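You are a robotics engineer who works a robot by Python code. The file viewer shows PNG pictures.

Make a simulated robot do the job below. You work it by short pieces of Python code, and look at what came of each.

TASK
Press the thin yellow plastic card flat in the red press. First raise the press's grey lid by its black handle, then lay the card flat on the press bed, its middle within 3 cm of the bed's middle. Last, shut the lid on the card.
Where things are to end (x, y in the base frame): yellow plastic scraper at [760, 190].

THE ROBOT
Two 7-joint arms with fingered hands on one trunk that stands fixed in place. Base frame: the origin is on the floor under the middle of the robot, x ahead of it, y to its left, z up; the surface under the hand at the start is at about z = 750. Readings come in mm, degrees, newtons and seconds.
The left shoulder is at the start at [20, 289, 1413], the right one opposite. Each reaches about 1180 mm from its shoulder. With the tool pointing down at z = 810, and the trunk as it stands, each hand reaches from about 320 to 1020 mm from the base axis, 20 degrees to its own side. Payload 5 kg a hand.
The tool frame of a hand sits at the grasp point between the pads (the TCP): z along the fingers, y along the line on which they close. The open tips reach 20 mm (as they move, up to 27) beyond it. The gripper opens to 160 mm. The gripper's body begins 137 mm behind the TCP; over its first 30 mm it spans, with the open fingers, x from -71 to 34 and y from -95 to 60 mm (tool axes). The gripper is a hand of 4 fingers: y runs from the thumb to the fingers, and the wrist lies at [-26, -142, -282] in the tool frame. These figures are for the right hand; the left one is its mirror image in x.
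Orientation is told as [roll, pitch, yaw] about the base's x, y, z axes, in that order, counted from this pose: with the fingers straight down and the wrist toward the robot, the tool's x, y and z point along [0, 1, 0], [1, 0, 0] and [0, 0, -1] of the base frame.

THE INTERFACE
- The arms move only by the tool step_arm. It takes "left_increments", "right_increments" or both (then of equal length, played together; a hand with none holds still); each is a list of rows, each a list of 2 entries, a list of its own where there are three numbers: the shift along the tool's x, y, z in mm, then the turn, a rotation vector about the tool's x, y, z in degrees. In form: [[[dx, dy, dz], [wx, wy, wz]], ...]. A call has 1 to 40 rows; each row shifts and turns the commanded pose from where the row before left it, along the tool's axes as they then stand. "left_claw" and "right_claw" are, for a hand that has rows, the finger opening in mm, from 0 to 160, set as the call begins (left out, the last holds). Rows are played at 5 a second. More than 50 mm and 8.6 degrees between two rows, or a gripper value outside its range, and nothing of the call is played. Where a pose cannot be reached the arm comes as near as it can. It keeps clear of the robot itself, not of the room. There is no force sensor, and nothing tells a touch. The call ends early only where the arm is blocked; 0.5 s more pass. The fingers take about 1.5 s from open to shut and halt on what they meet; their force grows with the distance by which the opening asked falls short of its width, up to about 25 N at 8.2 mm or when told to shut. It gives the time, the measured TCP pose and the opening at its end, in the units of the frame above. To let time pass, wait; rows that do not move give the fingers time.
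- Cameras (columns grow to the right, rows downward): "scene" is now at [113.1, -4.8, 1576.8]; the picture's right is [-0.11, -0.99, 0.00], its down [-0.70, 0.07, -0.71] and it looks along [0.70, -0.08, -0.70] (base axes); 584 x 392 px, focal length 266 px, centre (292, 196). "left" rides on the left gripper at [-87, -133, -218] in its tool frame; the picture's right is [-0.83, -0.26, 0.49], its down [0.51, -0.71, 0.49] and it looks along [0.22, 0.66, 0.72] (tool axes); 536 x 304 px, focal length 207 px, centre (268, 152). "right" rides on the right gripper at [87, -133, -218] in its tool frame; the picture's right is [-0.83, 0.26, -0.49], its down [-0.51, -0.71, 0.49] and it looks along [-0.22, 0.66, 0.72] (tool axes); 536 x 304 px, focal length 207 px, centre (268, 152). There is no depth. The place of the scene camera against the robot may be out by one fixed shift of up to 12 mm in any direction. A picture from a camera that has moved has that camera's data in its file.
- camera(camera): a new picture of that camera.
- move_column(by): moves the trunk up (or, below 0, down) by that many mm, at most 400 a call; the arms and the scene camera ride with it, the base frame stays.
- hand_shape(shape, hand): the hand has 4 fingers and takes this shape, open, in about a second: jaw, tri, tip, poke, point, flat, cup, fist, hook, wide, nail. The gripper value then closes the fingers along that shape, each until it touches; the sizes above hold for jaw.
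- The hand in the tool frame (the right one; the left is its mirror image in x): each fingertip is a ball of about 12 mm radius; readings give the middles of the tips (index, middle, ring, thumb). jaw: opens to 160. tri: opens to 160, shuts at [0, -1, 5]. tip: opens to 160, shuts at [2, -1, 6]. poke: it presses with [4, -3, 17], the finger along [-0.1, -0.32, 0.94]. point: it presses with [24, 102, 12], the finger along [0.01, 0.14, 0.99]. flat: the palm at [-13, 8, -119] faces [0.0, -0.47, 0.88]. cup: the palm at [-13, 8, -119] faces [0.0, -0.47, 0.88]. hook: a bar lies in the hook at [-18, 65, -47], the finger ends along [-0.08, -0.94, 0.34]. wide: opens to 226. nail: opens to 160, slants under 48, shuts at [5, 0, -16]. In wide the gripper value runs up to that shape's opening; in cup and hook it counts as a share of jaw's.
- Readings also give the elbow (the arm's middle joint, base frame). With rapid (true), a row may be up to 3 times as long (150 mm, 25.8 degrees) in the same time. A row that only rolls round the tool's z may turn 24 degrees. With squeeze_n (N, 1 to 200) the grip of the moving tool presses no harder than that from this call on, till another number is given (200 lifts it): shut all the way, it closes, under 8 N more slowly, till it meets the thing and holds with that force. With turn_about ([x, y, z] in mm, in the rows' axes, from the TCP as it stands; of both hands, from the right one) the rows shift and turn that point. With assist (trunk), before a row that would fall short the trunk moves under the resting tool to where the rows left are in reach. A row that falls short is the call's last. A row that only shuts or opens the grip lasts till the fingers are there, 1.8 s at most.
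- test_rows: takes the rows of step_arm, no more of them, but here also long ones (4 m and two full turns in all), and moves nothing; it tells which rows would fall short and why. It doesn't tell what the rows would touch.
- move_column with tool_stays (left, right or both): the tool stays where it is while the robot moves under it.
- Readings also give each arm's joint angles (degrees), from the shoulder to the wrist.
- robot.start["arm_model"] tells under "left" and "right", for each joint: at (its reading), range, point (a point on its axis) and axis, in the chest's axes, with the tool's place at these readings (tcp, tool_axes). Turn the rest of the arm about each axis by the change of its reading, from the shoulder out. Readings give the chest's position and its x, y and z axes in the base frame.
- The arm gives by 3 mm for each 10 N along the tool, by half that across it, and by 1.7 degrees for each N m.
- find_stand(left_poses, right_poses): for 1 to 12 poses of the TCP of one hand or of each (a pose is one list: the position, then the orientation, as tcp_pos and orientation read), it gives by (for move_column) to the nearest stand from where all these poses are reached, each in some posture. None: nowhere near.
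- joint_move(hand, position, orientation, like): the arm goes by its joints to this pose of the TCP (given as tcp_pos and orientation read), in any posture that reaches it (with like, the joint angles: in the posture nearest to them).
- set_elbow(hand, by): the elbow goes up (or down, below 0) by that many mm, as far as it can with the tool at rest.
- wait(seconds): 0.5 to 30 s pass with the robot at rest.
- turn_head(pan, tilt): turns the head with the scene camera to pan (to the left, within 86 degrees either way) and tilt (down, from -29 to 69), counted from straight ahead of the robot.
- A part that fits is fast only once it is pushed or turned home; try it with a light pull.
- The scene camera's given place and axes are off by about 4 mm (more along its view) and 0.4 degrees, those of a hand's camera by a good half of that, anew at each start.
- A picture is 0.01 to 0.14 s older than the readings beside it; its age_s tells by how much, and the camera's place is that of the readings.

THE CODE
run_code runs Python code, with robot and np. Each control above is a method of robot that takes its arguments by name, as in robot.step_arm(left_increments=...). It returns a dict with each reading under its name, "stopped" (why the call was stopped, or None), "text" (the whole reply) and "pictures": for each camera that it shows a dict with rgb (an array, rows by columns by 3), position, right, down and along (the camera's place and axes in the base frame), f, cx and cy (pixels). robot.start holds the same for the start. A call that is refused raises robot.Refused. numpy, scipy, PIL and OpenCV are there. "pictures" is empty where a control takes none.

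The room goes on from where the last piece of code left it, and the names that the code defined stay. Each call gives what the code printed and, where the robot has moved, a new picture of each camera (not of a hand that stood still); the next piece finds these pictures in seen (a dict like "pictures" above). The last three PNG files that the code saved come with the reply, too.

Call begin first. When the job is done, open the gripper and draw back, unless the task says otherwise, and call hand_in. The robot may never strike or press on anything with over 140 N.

Request:
begin()

```text
The code runs in /workdir/runs/start0.
time: 0.0
left_tcp_pos: [654.5, 510.7, 1027.1]
left_orientation: [-0.1, 0.1, -0.1]
left_opening: 159.7
left_shape: jaw
left_fingertips: [[-11.5, 92.2, 5.0], [19.3, 91.8, 6.5], [47.5, 92.8, -0.2], [-0.3, -93.3, 3.2]]
left_joint angles: [138.2, 29.3, -12.0, 110.1, -31.5, 12.5, -0.1]
left_elbow: [299.8, 516.7, 1679.1]
right_tcp_pos: [761.0, -63.2, 1068.9]
right_orientation: [0.0, 0.0, 0.1]
right_opening: 159.6
right_shape: jaw
right_fingertips: [[11.3, 91.5, 4.7], [-18.7, 91.6, 5.8], [-48.2, 92.6, -0.3], [0.2, -93.1, 2.4]]
right_joint angles: [133.7, -21.7, 4.9, 97.0, 62.3, 2.7, -40.2]
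right_elbow: [343.1, -119.8, 1674.6]
trunk travel left (down, up): [-415.0, 275.0]
chest position: [12.1, 4.4, 1411.8]
chest axes: [[1.0, -0.0002, -0.0079], [0.0002, 1.0, -0.0033], [0.0079, 0.0033, 1.0]]
head pan, tilt: [-6.3, 44.4]
at 0 s; pictures: scene, right, left
```

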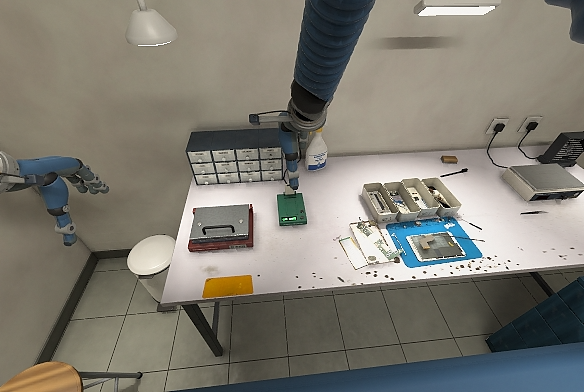

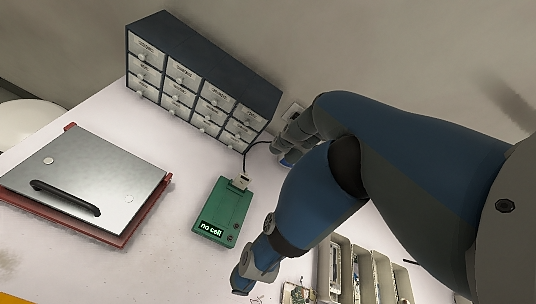

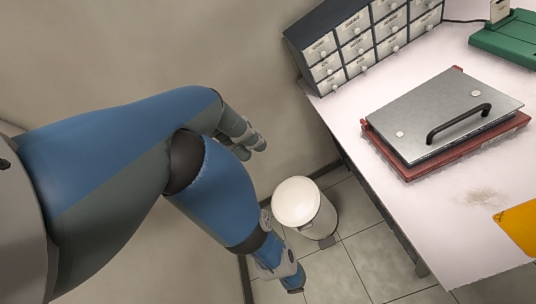

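```python
import numpy as np, json
from PIL import Image
print(robot.start.keys())
for k,v in robot.start['pictures'].items():
    print(k,{a:(b if a!='rgb' else b.shape) for a,b in v.items()})
print(robot.start['arm_model'])
def crop(p,box,s,name):
    im=Image.fromarray(p['rgb']).crop(box)
    im=im.resize((im.width*s,im.height*s),Image.LANCZOS); im.save(name)
P=robot.start['pictures']
crop(P['scene'],(150,170,330,320),6,'a.png')
crop(P['right'],(0,100,200,304),5,'b.png')
crop(P['left'],(336,40,536,280),5,'c.png')
```

```text
dict_keys(['stopped', 'text', 'time', 'left_tcp_pos', 'left_orientation', 'left_opening', 'left_shape', 'left_fingertips', 'left_joint angles', 'left_elbow', 'right_tcp_pos', 'right_orientation', 'right_opening', 'right_shape', 'right_fingertips', 'right_joint angles', 'right_elbow', 'trunk travel left (down, up)', 'chest position', 'chest axes', 'head pan, tilt', 'pictures', 'arm_model'])
scene {'position': array([ 113.1,   -4.8, 1576.8]), 'right': array([-0.1096, -0.994 ,  0.0041]), 'down': array([-0.7009,  0.0743, -0.7094]), 'along': array([ 0.7048, -0.0806, -0.7048]), 'f': 266.2, 'cx': 292.0, 'cy': 196.0, 'age_s': 0.026, 'rgb': (392, 584, 3)}
right {'position': array([ 628.2,   24.3, 1285.4]), 'right': array([ 0.2605, -0.8344,  0.4859]), 'down': array([-0.709 , -0.5069, -0.4904]), 'along': array([ 0.6554, -0.2167, -0.7236]), 'f': 207.1, 'cx': 268.0, 'cy': 152.0, 'age_s': 0.027, 'rgb': (304, 536, 3)}
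left {'position': array([ 523.7,  425.1, 1245.5]), 'right': array([-0.2603, -0.8349, -0.4849]), 'down': array([-0.7094,  0.5061, -0.4906]), 'along': array([ 0.6551,  0.2163, -0.7239]), 'f': 207.1, 'cx': 268.0, 'cy': 152.0, 'age_s': 0.02, 'rgb': (304, 536, 3)}
{'left': {'at': [138.22, 29.35, -12.05, 110.13, -31.47, 12.5, -0.07], 'range': [[-66.0, 170.0], [-23.0, 147.0], [-147.0, 147.0], [2.0, 144.0], [-164.0, 164.0], [-115.0, 115.0], [-172.0, 172.0]], 'point': [[8.8, 203.6, 1.7], [8.8, 284.4, 2.0], [86.1, 349.9, 90.0], [289.3, 509.0, 270.4], [372.5, 527.8, 163.7], [492.7, 529.2, -90.0], [526.4, 529.5, -133.4]], 'axis': [[0.0, -1.0, -0.0033], [-0.7509, -0.0022, 0.6604], [-0.5756, -0.488, -0.6562], [-0.4733, 0.8532, -0.2193], [-0.4279, -0.0051, 0.9038], [0.0018, -1.0, -0.0048], [-0.6135, -0.0049, 0.7897]], 'slides': [False, False, False, False, False, False, False], 'tcp': [639.2, 504.5, -369.9], 'tool_axes': [[-0.0008, 1.0, 0.0056], [0.9999, 0.0007, 0.0147], [0.0147, 0.0056, -0.9999]]}, 'right': {'at': [133.66, -21.7, 4.87, 96.96, 62.3, 2.7, -40.2], 'range': [[-66.0, 170.0], [-23.0, 147.0], [-147.0, 147.0], [2.0, 144.0], [-164.0, 164.0], [-115.0, 115.0], [-172.0, 172.0]], 'point': [[8.8, -212.9, 0.3], [8.8, -293.7, 0.1], [98.3, -244.4, 87.0], [330.4, -126.5, 264.3], [433.5, -108.7, 176.5], [597.8, -98.5, -50.9], [631.5, -98.2, -94.3]], 'axis': [[0.0, -1.0, -0.0033], [0.6961, 0.0024, -0.718], [0.667, 0.3677, 0.6479], [-0.3237, 0.9264, -0.1925], [0.5853, 0.0362, -0.81], [-0.5077, -0.7625, -0.401], [0.6144, 0.0058, -0.789]], 'slides': [False, False, False, False, False, False, False], 'tcp': [744.6, -70.2, -330.4], 'tool_axes': [[-0.0021, 1.0, 0.0057], [0.9999, 0.002, 0.0158], [0.0158, 0.0058, -0.9999]]}}
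at 0 s; pictures: a.png, b.png, c.png
```

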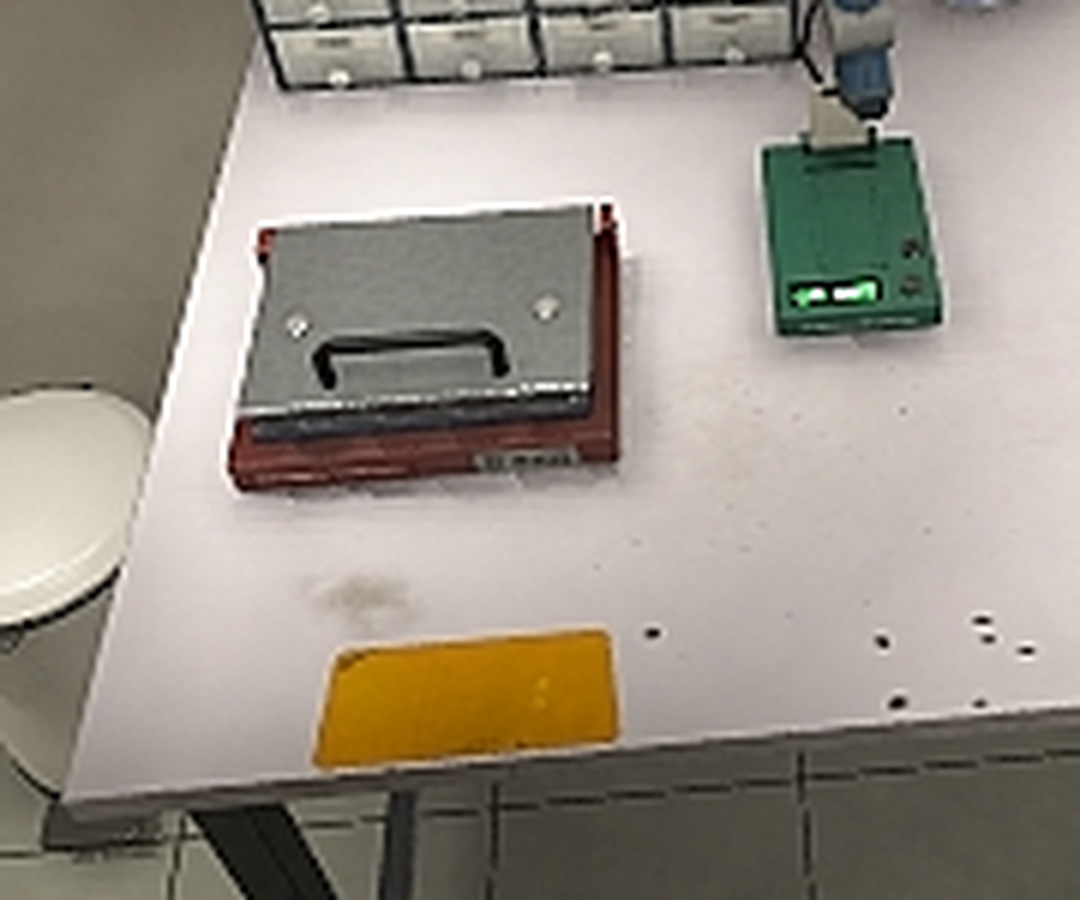

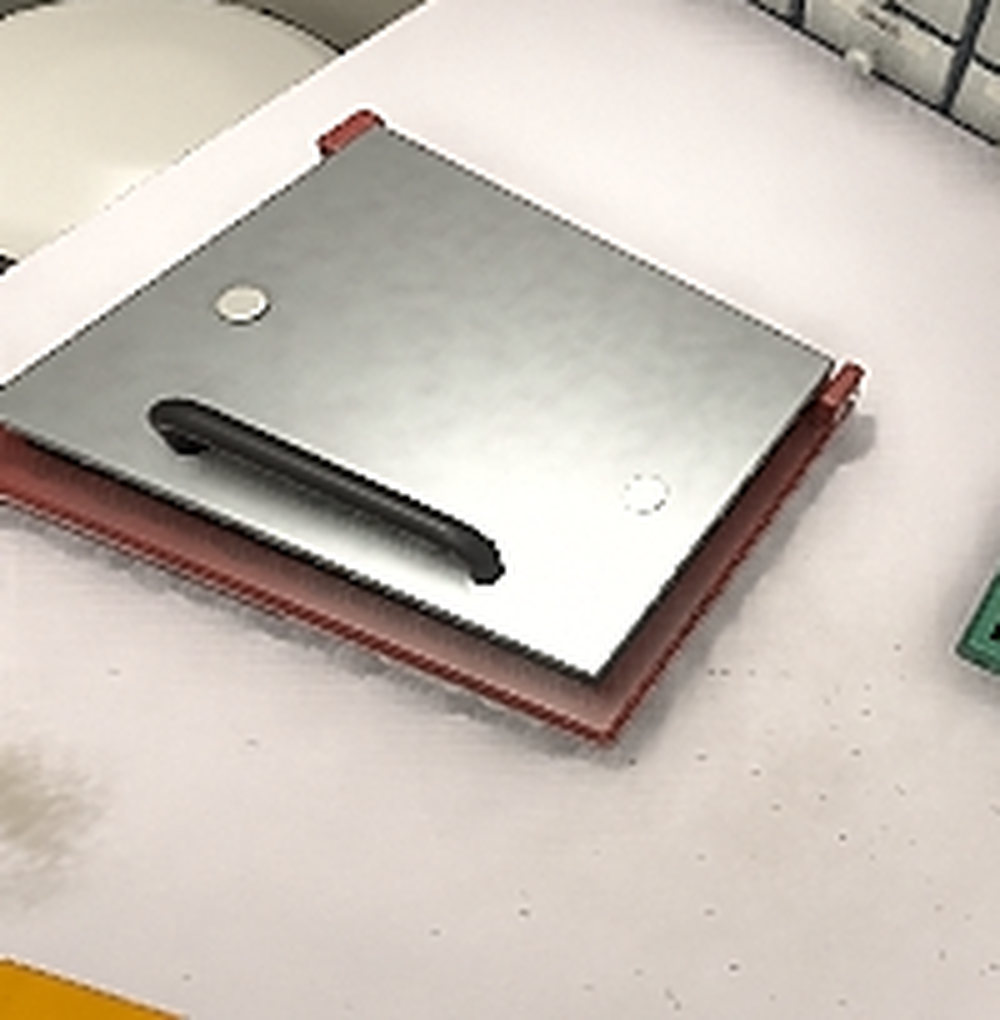

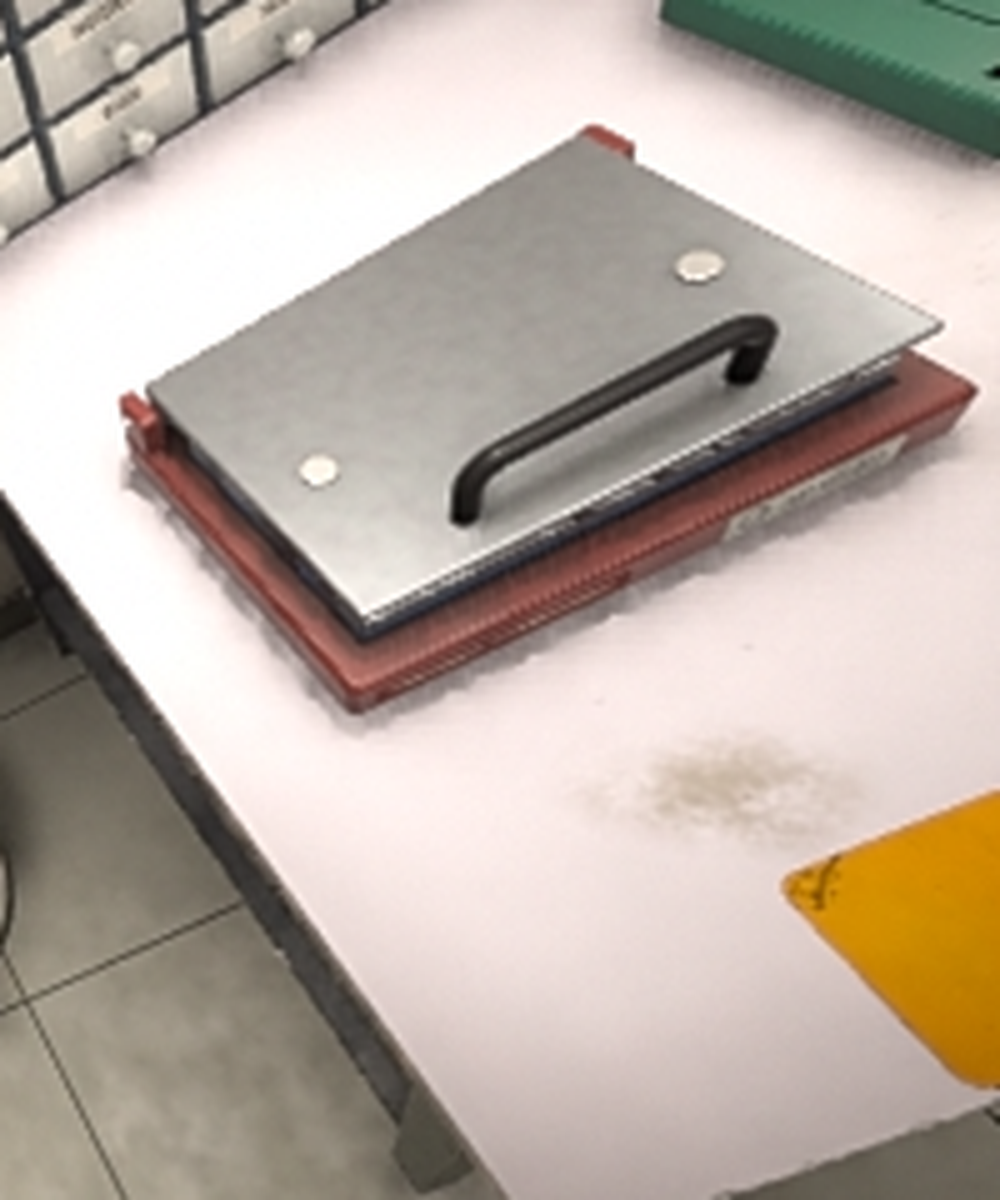

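```python
def ray(p,u,v):
    d=p['along']+p['right']*(u-p['cx'])/p['f']+p['down']*(v-p['cy'])/p['f']
    return np.array(p['position'],float),d/np.linalg.norm(d)
def onz(p,u,v,z):
    o,d=ray(p,u,v); return o+d*(z-o[2])/d[2]
def tri(*obs):
    A=np.zeros((3,3));b=np.zeros(3);rs=[]
    for p,u,v in obs:
        o,d=ray(p,u,v);M=np.eye(3)-np.outer(d,d);A+=M;b+=M@o;rs.append((o,M))
    x=np.linalg.solve(A,b)
    return x.round(1),[round(float(np.linalg.norm(M@(x-o))),1) for o,M in rs]
def proj(p,X):
    d=np.array(X,float)-p['position']
    return np.array([p['cx']+p['f']*d@p['right']/(d@p['along']),p['cy']+p['f']*d@p['down']/(d@p['along'])])
S=lambda x,y:(P['scene'],150+x/6,170+y/6)
R=lambda x,y:(P['right'],x/5,100+y/5)
L=lambda x,y:(P['left'],336+x/5,40+y/5)
print('screwL',tri(S(298,325),R(241,303),L(319,470)))
print('screwR',tri(S(546,307),R(645,494),L(699,266)))
print('lid FR',tri(S(590,385),R(594,677),L(942,324)))
print('lid FL',tri(S(240,412),L(366,622)))
print('lid BR',tri(S(592,207),R(833,366),L(582,135)))
print('lid BL',tri(S(276,228),R(385,125),L(148,388)))
print('footL',tri(S(327,385),R(187,445),L(463,518)))
print('footR',tri(S(501,373),R(487,575),L(740,378)))
print('base FR',tri(S(620,432),R(609,738),L(977,388)))
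print('base FL',tri(S(230,462),L(352,695)))
print('card BL',tri(S(337,650),L(778,880)))
print('stain',tri(S(360,595),L(725,785),R(20,810)))
for n,q in dict(cBL=(337,650),cBR=(612,628),cFR=(620,742),cFL=(313,770),e1=(62,803),e2=(1080,705),e3=(262,30)).items():
    print(n,onz(*S(*q),750).round(1))
```

```text
screwL (array([763. , 265.3, 813.7]), [5.4, 4.2, 3.3])
screwR (array([761.9, 114.8, 814. ]), [4.7, 4.3, 2.6])
lid FR (array([699.7,  88.5, 811.7]), [5.8, 4.7, 2.7])
lid FL (array([705.8, 290.8, 803.6]), [4.9, 4.9])
lid BR (array([847.4,  87.7, 809.8]), [5.3, 5.4, 3.2])
lid BL (array([850.9, 291. , 807.7]), [4.9, 3.6, 2.7])
footL (array([715.6, 241.2, 812.7]), [4.3, 4.0, 3.1])
footR (array([715.5, 140.3, 811.1]), [4.5, 3.9, 2.6])
base FR (array([688.4,  75.2, 776.5]), [7.0, 5.0, 3.0])
base FL (array([694.8, 304.2, 769.9]), [5.3, 5.3])
card BL (array([581.7, 233.3, 743.1]), [2.9, 2.9])
stain (array([612.6, 221.7, 745.1]), [3.8, 2.9, 3.5])
cBL [580.6 230.  750. ]
cBR [577.7  77.2 750. ]
cFR [510.   73.2 750. ]
cFL [512.1 234.6 750. ]
e1 [508.2 362.1 750. ]
e2 [ 504.  -176.6  750. ]
e3 [1130.9  352.1  750. ]
at 0 s; pictures: none, as the robot has not moved
```

```python
from scipy.spatial.transform import Rotation as Rot, Slerp
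R0=np.array([[0,1,0],[1,0,0],[0,0,-1]],float).T
def o2R(o): return Rot.from_euler('xyz',o,degrees=True).as_matrix()@R0
def R2o(Rm): return Rot.from_matrix(Rm@R0.T).as_euler('xyz',degrees=True)
last=robot.start
CMD={h:(np.array(last[h+'_tcp_pos'],float),o2R(last[h+'_orientation'])) for h in('left','right')}
def meas(h): return np.array(last[h+'_tcp_pos'],float),o2R(last[h+'_orientation'])
def rows_for(start,poses,mm=30,deg=6):
    p,Rm=start;rows=[]
    for q,Q in poses:
        q=np.array(q,float)
        rv=Rot.from_matrix(Rm.T@Q).as_rotvec()
        n=max(1,int(np.ceil(max(np.linalg.norm(q-p)/mm,np.degrees(np.linalg.norm(rv))/deg)-1e-6)))
        dp=(q-p)/n;dR=Rot.from_rotvec(rv/n).as_matrix()
        for i in range(n):
            rows.append([(Rm.T@dp).tolist(),np.degrees(rv/n).tolist()]);Rm=Rm@dR
        p=q;Rm=Q
    return rows
def show(h):
    print(h,'t',last['time'],'pos',last[h+'_tcp_pos'],'ori',last[h+'_orientation'],'open',last[h+'_opening'],'\n   j',last[h+'_joint angles'],'elbow',last[h+'_elbow'],'stopped',last['stopped'])
def go(h,poses,mm=30,deg=6,claw=None,quiet=False,**kw):
    global last
    rows=rows_for(CMD[h],poses,mm,deg)
    for i in range(0,len(rows),40):
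        a={h+'_increments':rows[i:i+40]}
        if claw is not None:a[h+'_claw']=claw
        last=robot.step_arm(**a,**kw)
        if last['stopped']:
            print('STOPPED',last['text']);CMD[h]=meas(h);return False
    CMD[h]=(np.array(poses[-1][0],float),poses[-1][1])
    p,Rm=meas(h)
    if not quiet:
        show(h);print('   err',(p-CMD[h][0]).round(1),np.degrees(Rot.from_matrix(Rm@CMD[h][1].T).as_rotvec()).round(1))
    return True
def test(h,poses,mm=50,deg=8.5):
    rows=rows_for(CMD[h],poses,mm,deg)
    r=robot.test_rows(**{h+'_increments':rows[:40]});print(len(rows),r['text'])
def snap(c):
    r=robot.camera(camera=c);return r['pictures'][c]
print('screwL',tri(R(241,303),L(319,470)))
print('screwR',tri(R(645,494),L(699,266)))
print('lid FR',tri(R(594,677),L(942,324)))
print('lid BR',tri(R(833,366),L(582,135)))
print('lid BL',tri(R(385,125),L(148,388)))
print('footL',tri(R(187,445),L(463,518)))
print('footR',tri(R(487,575),L(740,378)))
print('base FR',tri(R(609,738),L(977,388)))
test('left',[([600,380,900],o2R([0,0,0]))])
```

```text
screwL (array([761.5, 268.1, 813.6]), [2.4, 2.4])
screwR (array([760.2, 117.7, 815.4]), [2.3, 2.3])
lid FR (array([698. ,  92. , 812.8]), [2.1, 2.1])
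lid BR (array([844.9,  91. , 811.4]), [3.2, 3.2])
lid BL (array([849.7, 293.1, 806.1]), [1.8, 1.8])
footL (array([714.4, 243.3, 811.7]), [2.7, 2.7])
footR (array([714.2, 142.8, 811.8]), [2.3, 2.3])
base FR (array([686.4,  79.1, 777.3]), [1.6, 1.6])
4 every row is in reach
left fingertips at the last pose, as now bent (base frame): [[691.0, 369.0, 898.0], [692.0, 399.0, 897.0], [693.0, 428.0, 903.0], [507.0, 379.0, 899.0]]
at 0 s; pictures: scene
```

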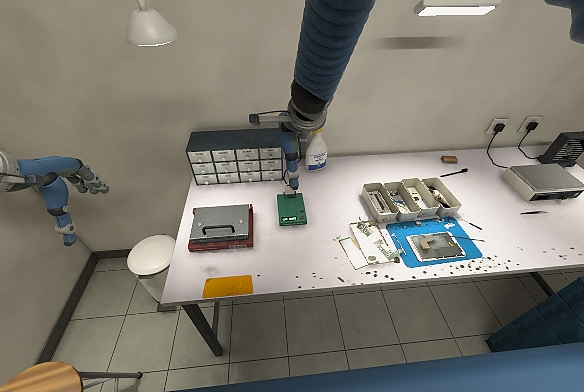

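```python
go('left',[([600,370,880],o2R([0,0,0]))],mm=40)
V1=snap('left')
crop(V1,(236,0,536,304),4,'a.png')
```

```text
left t 2.6 pos [602.5, 367.4, 881.6] ori [-0.1, 0.0, 0.4] open 159.7 
   j [117.3, 11.7, -6.2, 117.8, -12.8, 38.6, -0.1] elbow [422.5, 381.9, 1582.4] stopped None
   err [ 2.5 -2.6  1.6] [-0.1 -0.   0.4]
at 3 s; pictures: scene, left, a.png
```

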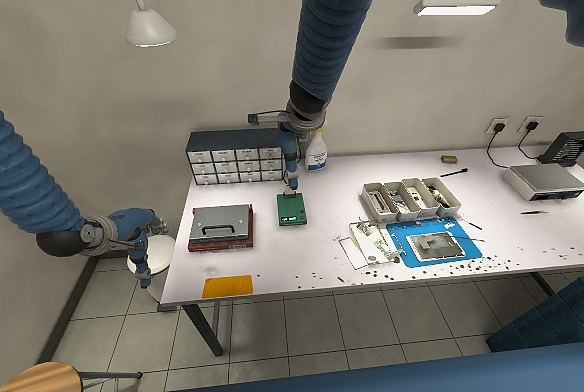

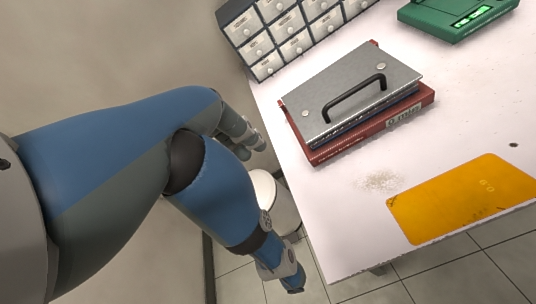

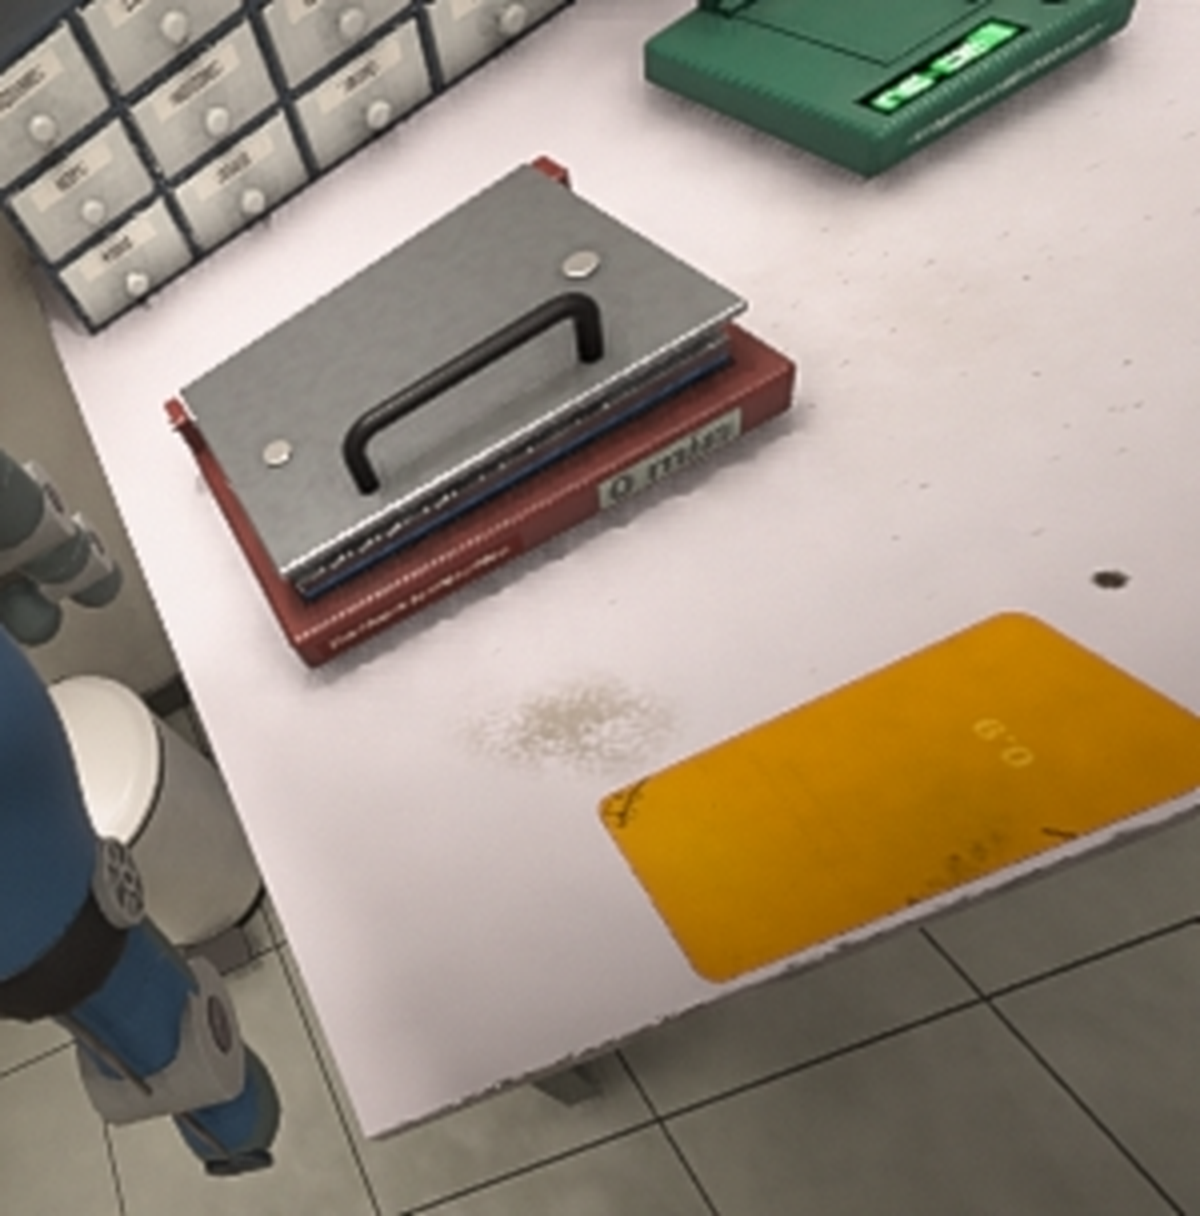

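```python
Q=o2R([0,-30,-60])
cam=np.array([700,560,970.])
tcp=cam-Q@np.array([-87,-133,-218.]);print(tcp)
path=[([640,470,920],o2R([0,-10,-20])),(tcp,Q)]
test('left',path)
```

```text
[887.43489948 409.35323099 847.70646197]
9 left hand would fall short: row 9 (row 9: the arm is stretched; short by 42.0 mm and 7.0 degrees; the last pose is in reach with the trunk moved by -200.0 mm; with assist the robot looks for a place from which the rows are in reach)
left fingertips at the last pose, as now bent (base frame): [[919.0, 334.0, 892.0], [946.0, 348.0, 892.0], [970.0, 364.0, 897.0], [848.0, 479.0, 802.0]]
at 3 s; pictures: scene
```

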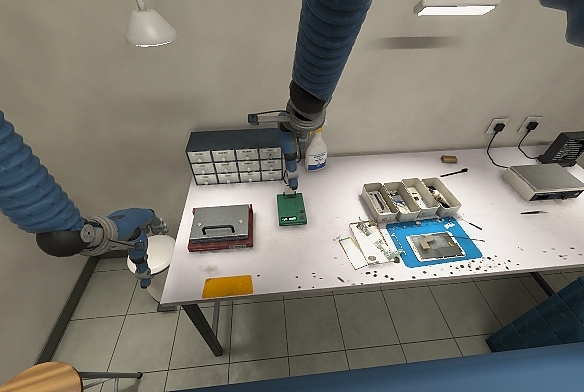

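```python
from scipy.optimize import least_squares
AM=robot.start['arm_model']
def chest(): return np.array(last['chest position'],float),np.array(last['chest axes'],float).T
def fk(h,q,ch=None,pts=False):
    m=AM[h];Rm=np.eye(3);t=np.zeros(3);J=[]
    for i in range(7):
        a=np.array(m['axis'][i],float);a/=np.linalg.norm(a);p=np.array(m['point'][i],float)
        J.append(Rm@p+t)
        Ri=Rot.from_rotvec(a*np.radians(q[i]-m['at'][i])).as_matrix()
        t=t+Rm@(p-Ri@p);Rm=Rm@Ri
    c,C=ch if ch is not None else chest()
    X=c+C@(Rm@np.array(m['tcp'])+t);Q=C@Rm@np.array(m['tool_axes']).T
    if pts:return X,Q,[c+C@j for j in J]
    return X,Q
X,Q,J=fk('left',last['left_joint angles'],pts=True);print(X,R2o(Q),np.round(J))
def ik(h,X,Q,q0,ch=None,w=0.02):
    rg=np.array(AM[h]['range']);q0=np.clip(np.array(q0,float),rg[:,0]+3.1,rg[:,1]-3.1)
    def f(q):
        x,Rm=fk(h,q,ch)
        return np.r_[x-X,5*np.degrees(Rot.from_matrix(Rm@Q.T).as_rotvec()),w*(q-q0)]
    s=least_squares(f,q0,bounds=(rg[:,0]+3,rg[:,1]-3),max_nfev=60)
    return s.x,np.linalg.norm(s.fun[:3]),np.linalg.norm(s.fun[3:6])/5
print(last['chest position'],last['trunk travel left (down, up)'])
```

```text
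[594.59504154 364.67706951 889.5649973 ] [ 0.06917388 -0.46524775  0.3363007 ] [[  20.  207. 1414.]
 [  20.  288. 1414.]
 [ 137.  315. 1474.]
 [ 424.  382. 1584.]
 [ 455.  390. 1451.]
 [ 450.  390. 1170.]
 [ 483.  390. 1127.]]
[11.1, 3.4, 1412.6] [-415.0, 275.0]
at 3 s; pictures: none, as the robot has not moved
```

```python
last=robot.move_column(by=-200,tool_stays='both');print(last['text'])
test('left',path)
```

```text
time: 3.8
left_tcp_pos: [602.4, 367.2, 881.6]
left_orientation: [-0.1, 0.0, 0.4]
left_opening: 159.7
left_shape: jaw
left_fingertips: [[-11.5, 92.2, 5.0], [19.3, 91.8, 6.5], [47.5, 92.8, -0.2], [-0.3, -93.3, 3.2]]
left_joint angles: [117.6, 11.4, -6.4, 118.0, -13.1, 38.6, 0.3]
left_elbow: [425.4, 384.5, 1583.1]
right_tcp_pos: [759.2, -63.1, 1067.5]
right_orientation: [-0.1, 0.0, 0.1]
right_opening: 159.6
right_shape: jaw
right_fingertips: [[11.3, 91.5, 4.7], [-18.7, 91.6, 5.8], [-48.2, 92.6, -0.3], [0.2, -93.1, 2.4]]
right_joint angles: [134.0, -21.9, 5.0, 97.2, 63.9, 2.7, -41.7]
right_elbow: [342.5, -114.4, 1677.2]
right hand out of reach, approached as far as the arm can: row 1
trunk travel left (down, up): [-410.0, 280.0]
chest position: [10.9, 3.6, 1409.9]
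chest axes: [[1.0, 0.0, -0.008], [0.0, 1.0, -0.0021], [0.008, 0.0021, 1.0]]
head pan, tilt: [-6.3, 44.4]
9 left hand would fall short: row 9 (row 9: the arm is stretched; short by 41.0 mm and 7.0 degrees; the last pose is in reach with the trunk moved by -200.0 mm; with assist the robot looks for a place from which the rows are in reach)
left fingertips at the last pose, as now bent (base frame): [[920.0, 332.0, 892.0], [947.0, 346.0, 892.0], [971.0, 362.0, 898.0], [849.0, 476.0, 802.0]]
at 4 s; pictures: scene
```

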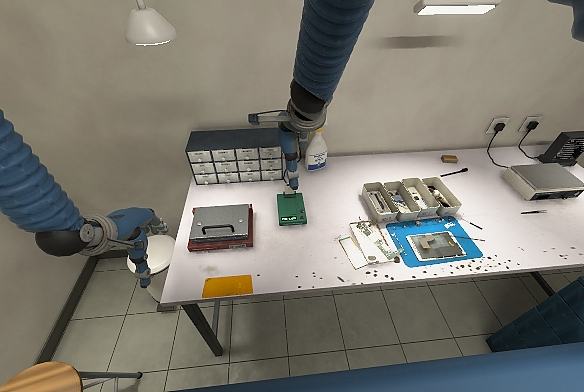

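```python
CMD['right']=meas('right')
go('right',[([700,-260,1060],o2R([0,-15,0]))],mm=40)
last=robot.move_column(by=-200,tool_stays='both');print(last['text'])
test('left',path)
```

```text
right t 6.5 pos [699.5, -259.9, 1061.7] ori [0.3, -15.3, -0.1] open 159.7 
   j [132.2, 19.5, 13.0, 123.1, 13.4, 43.8, -31.0] elbow [358.2, -429.8, 1669.5] stopped None
   err [-0.5  0.1  1.7] [ 0.3 -0.3 -0. ]
time: 10.1
left_tcp_pos: [601.0, 367.1, 883.4]
left_orientation: [-0.1, 0.1, 0.4]
left_opening: 159.7
left_shape: jaw
left_fingertips: [[-11.5, 92.2, 5.0], [19.3, 91.8, 6.5], [47.5, 92.8, -0.2], [-0.3, -93.3, 3.2]]
left_joint angles: [145.4, 10.7, -9.3, 127.2, -16.1, 20.2, 2.4]
left_elbow: [294.8, 376.0, 1553.1]
right_tcp_pos: [700.4, -261.0, 1063.2]
right_orientation: [0.3, -15.3, -0.1]
right_opening: 159.7
right_shape: jaw
right_fingertips: [[11.3, 91.5, 4.7], [-18.7, 91.6, 5.8], [-48.2, 92.6, -0.3], [0.2, -93.1, 2.4]]
right_joint angles: [158.3, 11.2, 7.2, 123.6, 29.7, 20.3, -36.7]
right_elbow: [212.9, -369.8, 1609.2]
trunk travel left (down, up): [-213.0, 477.0]
chest position: [7.6, 0.5, 1210.8]
chest axes: [[1.0, 0.0, -0.0065], [0.0, 1.0, -0.0005], [0.0065, 0.0005, 1.0]]
head pan, tilt: [-6.3, 44.4]
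9 every row is in reach
left fingertips at the last pose, as now bent (base frame): [[920.0, 332.0, 892.0], [947.0, 346.0, 892.0], [971.0, 362.0, 898.0], [849.0, 476.0, 802.0]]
at 10 s; pictures: scene, right
```

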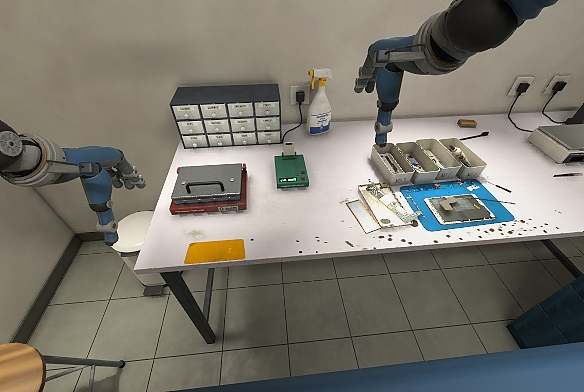

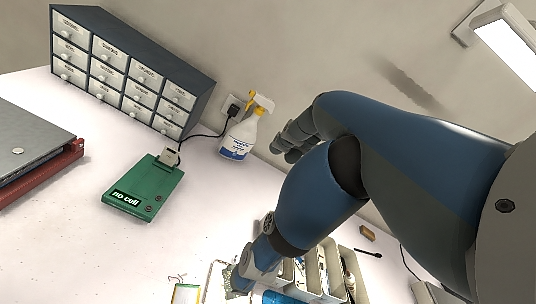

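```python
sc=seen['scene']
print('corner',onz(sc,80,240,0),'cab FL',onz(sc,185,149,750),'cab FR',onz(sc,280,143,750),'wall',onz(sc,350,121,750))
CMD['left']=meas('left');CMD['right']=meas('right')
path=[([640,470,920],o2R([0,-10,-20])),([860,430,860],o2R([0,-30,-60]))]
go('left',path,mm=40)
V2=snap('left')
crop(V2,(236,0,536,304),4,'a.png')
```

```text
corner [1243.11588303 1205.23582443    0.        ] cab FL [1054.20516096  323.34928133  750.        ] cab FR [1055.8883621   -63.68718669  750.        ] wall [1202.85778391 -402.89493922  750.        ]
left t 14.0 pos [862.2, 428.4, 859.5] ori [0.4, -30.1, -60.5] open 159.8 
   j [84.6, 44.1, 67.3, 37.8, 2.5, -63.7, -101.5] elbow [361.6, 578.5, 1165.2] stopped None
   err [ 2.2 -1.6 -0.5] [ 0.1 -0.4 -0.3]
at 14 s; pictures: scene, left, a.png
```

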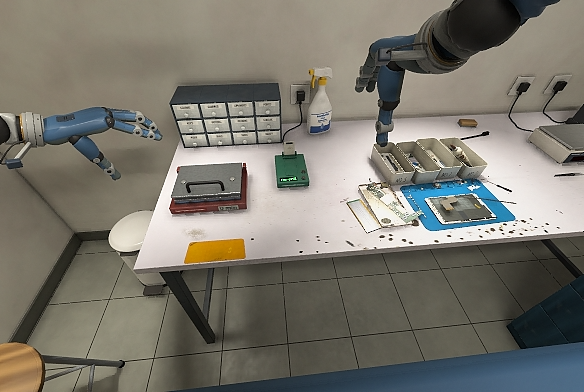

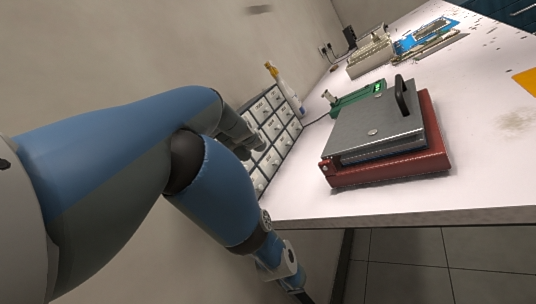

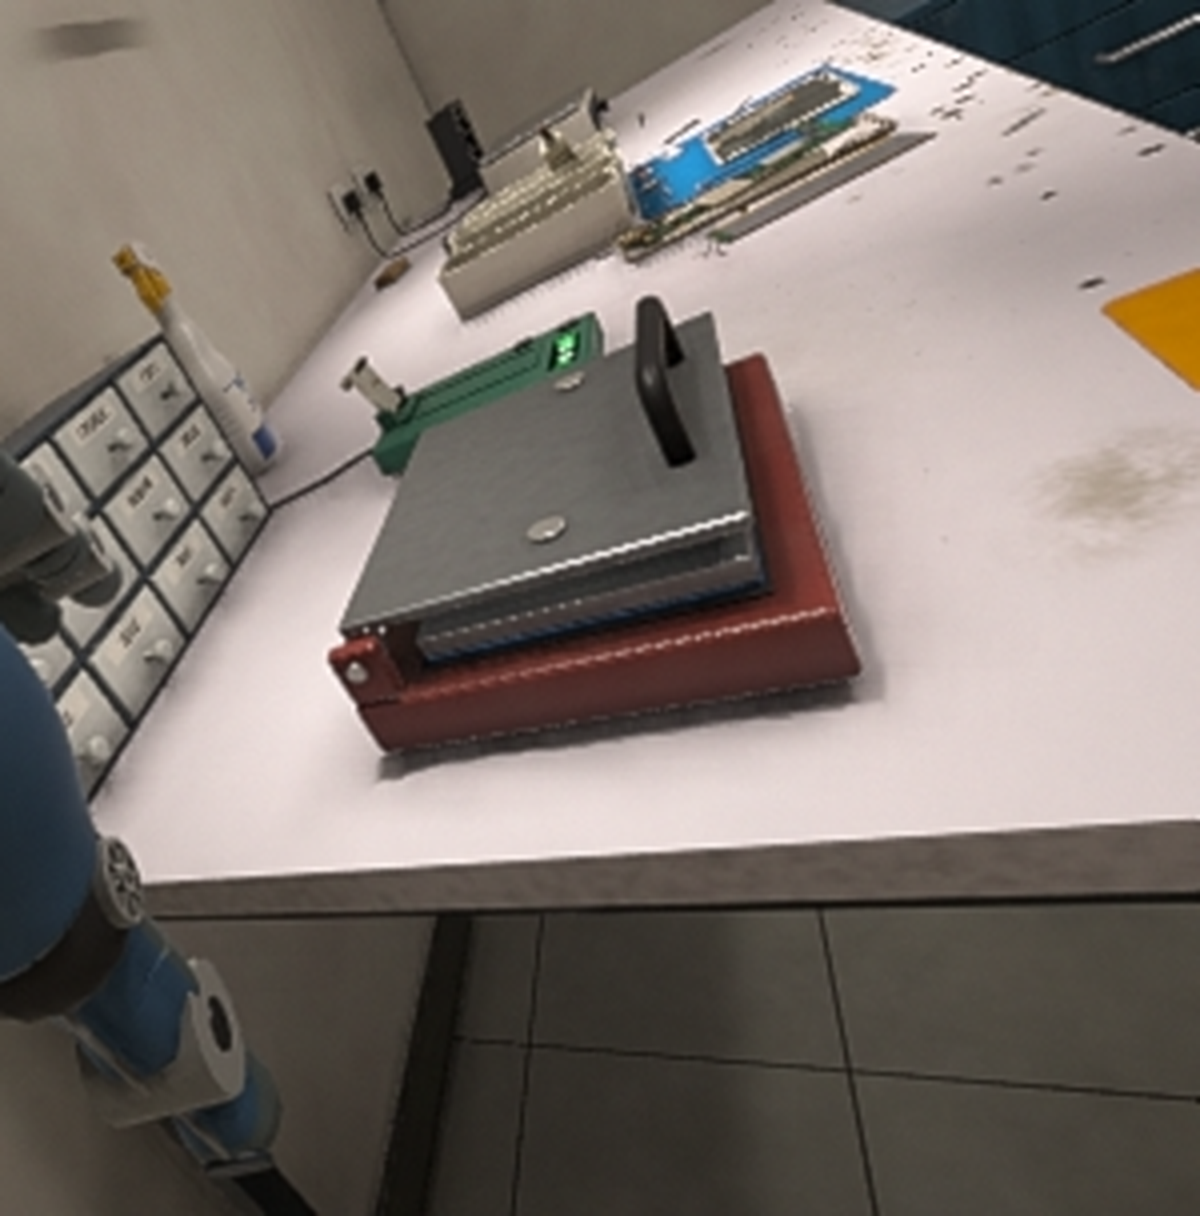

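```python
A=lambda x,y:(V1,236+x/4,y/4)
B=lambda x,y:(V2,236+x/4,y/4)
print('screwL',tri(A(277,453),B(546,529),L(319,470)),tri(A(277,453),B(546,529),R(241,303)))
print('screwR',tri(A(580,264),B(569,381),L(699,266)),tri(A(580,264),B(569,381),R(645,494)))
print('lid FL',tri(A(280,572),B(748,513),L(366,622)))
print('lid FR',tri(A(747,305),B(711,313),R(594,677)))
print('lid BL',tri(A(180,392),B(342,627),R(385,125)))
print('lid BR',tri(A(529,163),B(425,430),R(833,366)))
print('base FL top',tri(A(297,640),B(836,607),L(352,695)))
print('base FL bot',tri(A(313,668),B(861,672)))
print('base FR top',tri(A(794,366),B(762,354),R(609,738)))
print('bed FL',tri(A(305,598),B(768,585)))
print('footL',tri(A(369,487),B(682,460),R(187,445)))
print('footR',tri(A(591,358),B(674,360),R(487,575)))
print('stain',tri(A(575,725),B(1120,490),R(20,810)))
print('card BL',tri(A(595,803),B(1100,310),L(778,880)))
def ony(p,u,v,y):
    o,d=ray(p,u,v); return (o+d*(y-o[1])/d[1]).round(1)
def onx(p,u,v,x):
    o,d=ray(p,u,v); return (o+d*(x-o[0])/d[0]).round(1)
print('pin',ony(*B(356,671),304))
print('bar',onx(*A(480,362),715),onx(*L(620,390),715),onx(*R(330,470),715))
print('bed BL',ony(*B(425,665),282))
for n,q in dict(cBL=(595,803),cBR=(1020,603),cFL=(712,990),e1=(366,1135),e2=(1200,800)).items():
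    print(n,onz(*A(*q),750).round(1))
crop(V2,(306,60,466,200),8,'a.png')
```

```text
screwL (array([760.2, 270.4, 821.1]), [0.9, 1.1, 0.7]) (array([760.1, 267.4, 819. ]), [2.7, 2.0, 3.6])
screwR (array([759.9, 121.2, 821.5]), [0.7, 1.0, 0.9]) (array([759.6, 118.1, 820.1]), [2.2, 1.9, 3.4])
lid FL (array([697.2, 296.4, 818.8]), [1.0, 1.7, 2.4])
lid FR (array([697.6,  92.3, 815.7]), [1.8, 1.6, 2.4])
lid BL (array([846.1, 292.1, 814.8]), [4.1, 2.0, 4.4])
lid BR (array([843.4,  91.4, 816.6]), [2.0, 2.9, 4.4])
base FL top (array([685.9, 307.6, 784.5]), [2.3, 1.2, 3.2])
base FL bot (array([686. , 306.8, 758.5]), [0.3, 0.3])
base FR top (array([686. ,  79.9, 781.2]), [2.2, 1.0, 2.2])
bed FL (array([701.1, 292.9, 789.3]), [0.1, 0.1])
footL (array([713.6, 242.5, 817.3]), [2.7, 2.1, 3.7])
footR (array([713.3, 143. , 817.9]), [2.9, 2.5, 3.3])
stain (array([610. , 221.9, 745.7]), [3.6, 1.7, 3.0])
card BL (array([580.7, 245.5, 808. ]), [19.6, 30.8, 15.5])
pin [845.  304.  800.8]
bar [715.  187.5 847.3] [715.  193.9 851.2] [715.  190.9 848.3]
bed BL [827.  282.  781.2]
cBL [578.3 237.5 750. ]
cBR [578.5  86.7 750. ]
cFL [509.9 242.1 750. ]
e1 [508.6 368.6 750. ]
e2 [508.3 101.2 750. ]
at 14 s; pictures: a.png
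```

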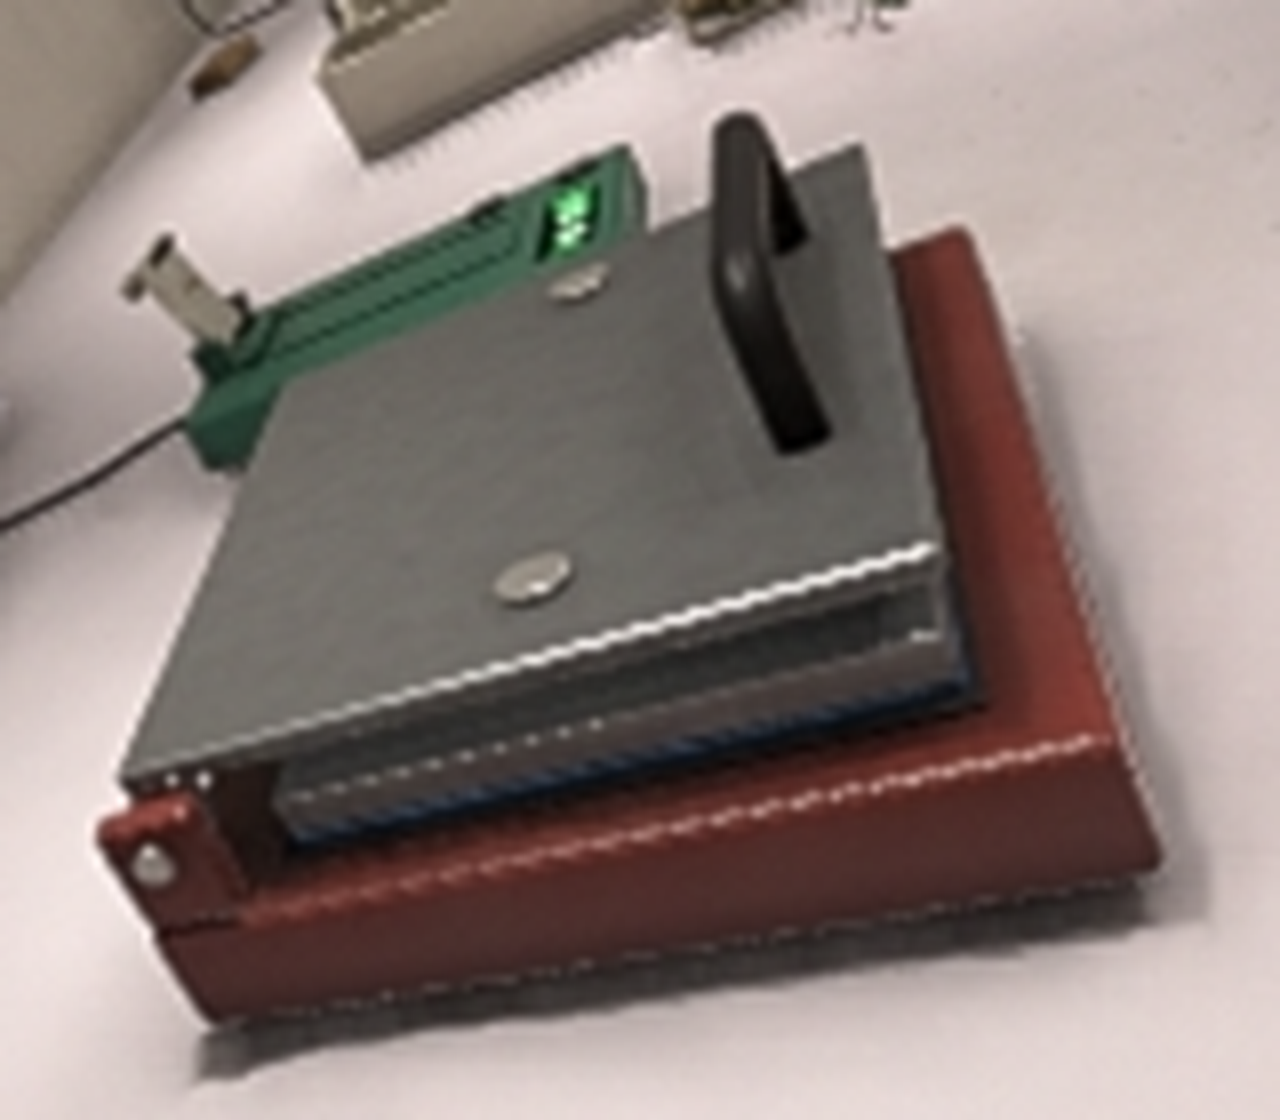

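```python
go('left',[([680,470,930],o2R([0,-25,-25]))],mm=40)
last=robot.hand_shape(shape='tri',hand='left')
Q=o2R([0,-55,0])
bar0=np.array([713.5,188,850.]);H=np.array([845,188,800.])
pre=bar0-Q@np.array([0,0,80.])
def arc(th,phi,off=(0,0,2)):
    b=H+Rot.from_euler('y',th,degrees=True).apply(bar0-H)
    Q=o2R([0,phi,0]);return (b-Q@np.array(off,float),Q)
path=[([600,330,940],o2R([0,-45,0])),(pre,Q)]+[arc(t,-55+t*75/105) for t in np.linspace(0,105,13)]
test('left',path)
print(arc(105,20)[0])
```

```text
left t 16.9 pos [680.8, 470.0, 928.5] ori [0.2, -25.2, -25.3] open 159.8 
   j [153.9, 73.2, 3.7, 111.3, -32.7, -1.1, -51.5] elbow [110.1, 717.1, 1314.2] stopped None
   err [ 0.8  0.  -1.5] [ 0.1 -0.3 -0.2]
22 left hand would fall short: row 22 (row 22: the arm is stretched; short by 6.0 mm and 2.0 degrees; no clear posture reaches the last pose from here; it does with the tool turned by [0.0, -15.0, 0.0] degrees about the base axes; with assist the robot looks for a place from which the rows are in reach)
left fingertips at the last pose, as now bent (base frame): [[1012.0, 172.0, 880.0], [1013.0, 202.0, 879.0], [944.0, 232.0, 994.0], [840.0, 187.0, 945.0]]
[928.01503603 188.         915.95767914]
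at 18 s; pictures: scene, left
```

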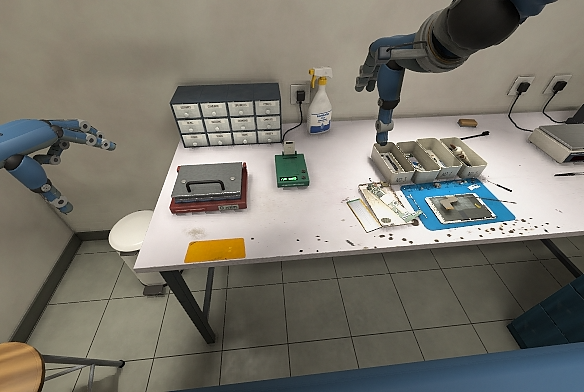

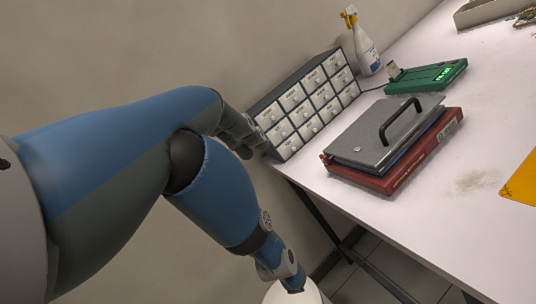

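```python
def Ry(a): return Rot.from_euler('y',a,degrees=True).as_matrix()
def Rz(a): return Rot.from_euler('z',a,degrees=True).as_matrix()
def pl(p,Q): return [float(v) for v in p]+[float(v) for v in R2o(Q)]
lp=pl(*arc(95,20))
for h,sg in(('right',1),('left',-1)):
  for yaw in (0,25,45):
    for tilt in (0,15):
      G=Rz(sg*yaw)@o2R([0,-90,0])
      ps=[pl([495,165,751],Ry(tilt)@G),pl([745,190,825],Ry(40)@G)]
      try:
        r=robot.find_stand(**{h+'_poses':ps})
        print(h,yaw,tilt,r['text'][:150])
      except Exception as e: print(e)
```

```text
code12:10: UserWarning: Gimbal lock detected. Setting third angle to zero since it is not possible to uniquely determine all angles.
  ps=[pl([495,165,751],Ry(tilt)@G),pl([745,190,825],Ry(40)@G)]
right 0 0 by: -100.0
right 0 15 by: 0.0
right 25 0 by: -100.0
right 25 15 by: 0.0
right 45 0 by: -100.0
right 45 15 by: 0.0
left 0 0 by: 0.0
left 0 15 by: 0.0
left 25 0 by: 0.0
left 25 15 by: 0.0
left 45 0 by: 0.0
left 45 15 by: 0.0
at 18 s; pictures: scene
```

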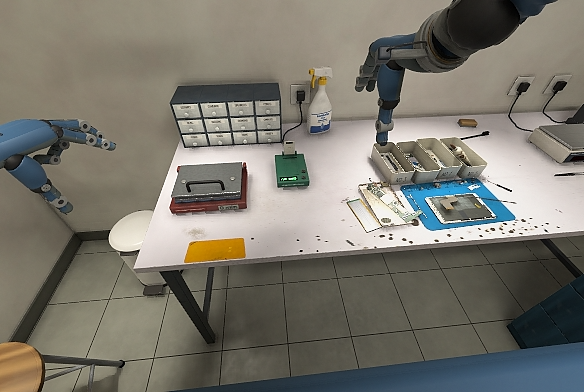

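```python
Q=o2R([0,-50,0])
pre=bar0-Q@np.array([0,0,80.])
go('left',[([600,330,950],o2R([0,-45,0])),([630,210,930],Q),(pre,Q)],mm=35,claw=30)
last=robot.wait(seconds=0.6);show('left');print(last['left_fingertips'])
V3=snap('left')
im=Image.fromarray(V3['rgb'])
from PIL import ImageDraw
def overlay(p,box,s,pts,name,lines=()):
    im=Image.fromarray(p['rgb']).crop(box);im=im.resize((im.width*s,im.height*s),Image.LANCZOS);d=ImageDraw.Draw(im)
    f=lambda X:tuple((proj(p,X)-np.array(box[:2]))*s)
    for X in pts:
        u,v=f(X);d.ellipse([u-4,v-4,u+4,v+4],outline=(0,255,0),width=2)
    for a,b in lines:d.line([f(a),f(b)],fill=(0,255,255),width=1)
    im.save(name)
def tips(h):
    p,Rm=meas(h);return [p+Rm@np.array(t) for t in last[h+'_fingertips']]
overlay(V3,(176,60,476,304),4,tips('left')+[[760,269,820],[760,120,820],[713.5,243,817],[713.5,143,817]],'a.png',[([713.5,155,850],[713.5,231,850]),([697.5,92,816],[697.5,294,816])])
```

```text
left t 19.9 pos [605.9, 334.7, 949.1] ori [0.7, -44.6, -1.5] open 36.6 
   j [128.4, 55.0, 10.7, 144.6, -25.8, 80.5, -48.2] elbow [246.9, 653.6, 1346.6] stopped None
   err [-46.3 146.7  47.7] [ 0.5  5.4 -1. ]
left t 20.5 pos [606.0, 334.5, 949.0] ori [0.8, -44.7, -1.6] open 30.5 
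   j [128.6, 55.1, 10.6, 144.6, -25.8, 80.3, -48.2] elbow [246.9, 653.6, 1346.6] stopped None
[[-14.6, 25.9, 6.2], [16.3, 26.0, 5.9], [45.5, -11.3, -87.1], [-0.4, -26.6, 3.5]]
at 21 s; pictures: scene, left, a.png
```

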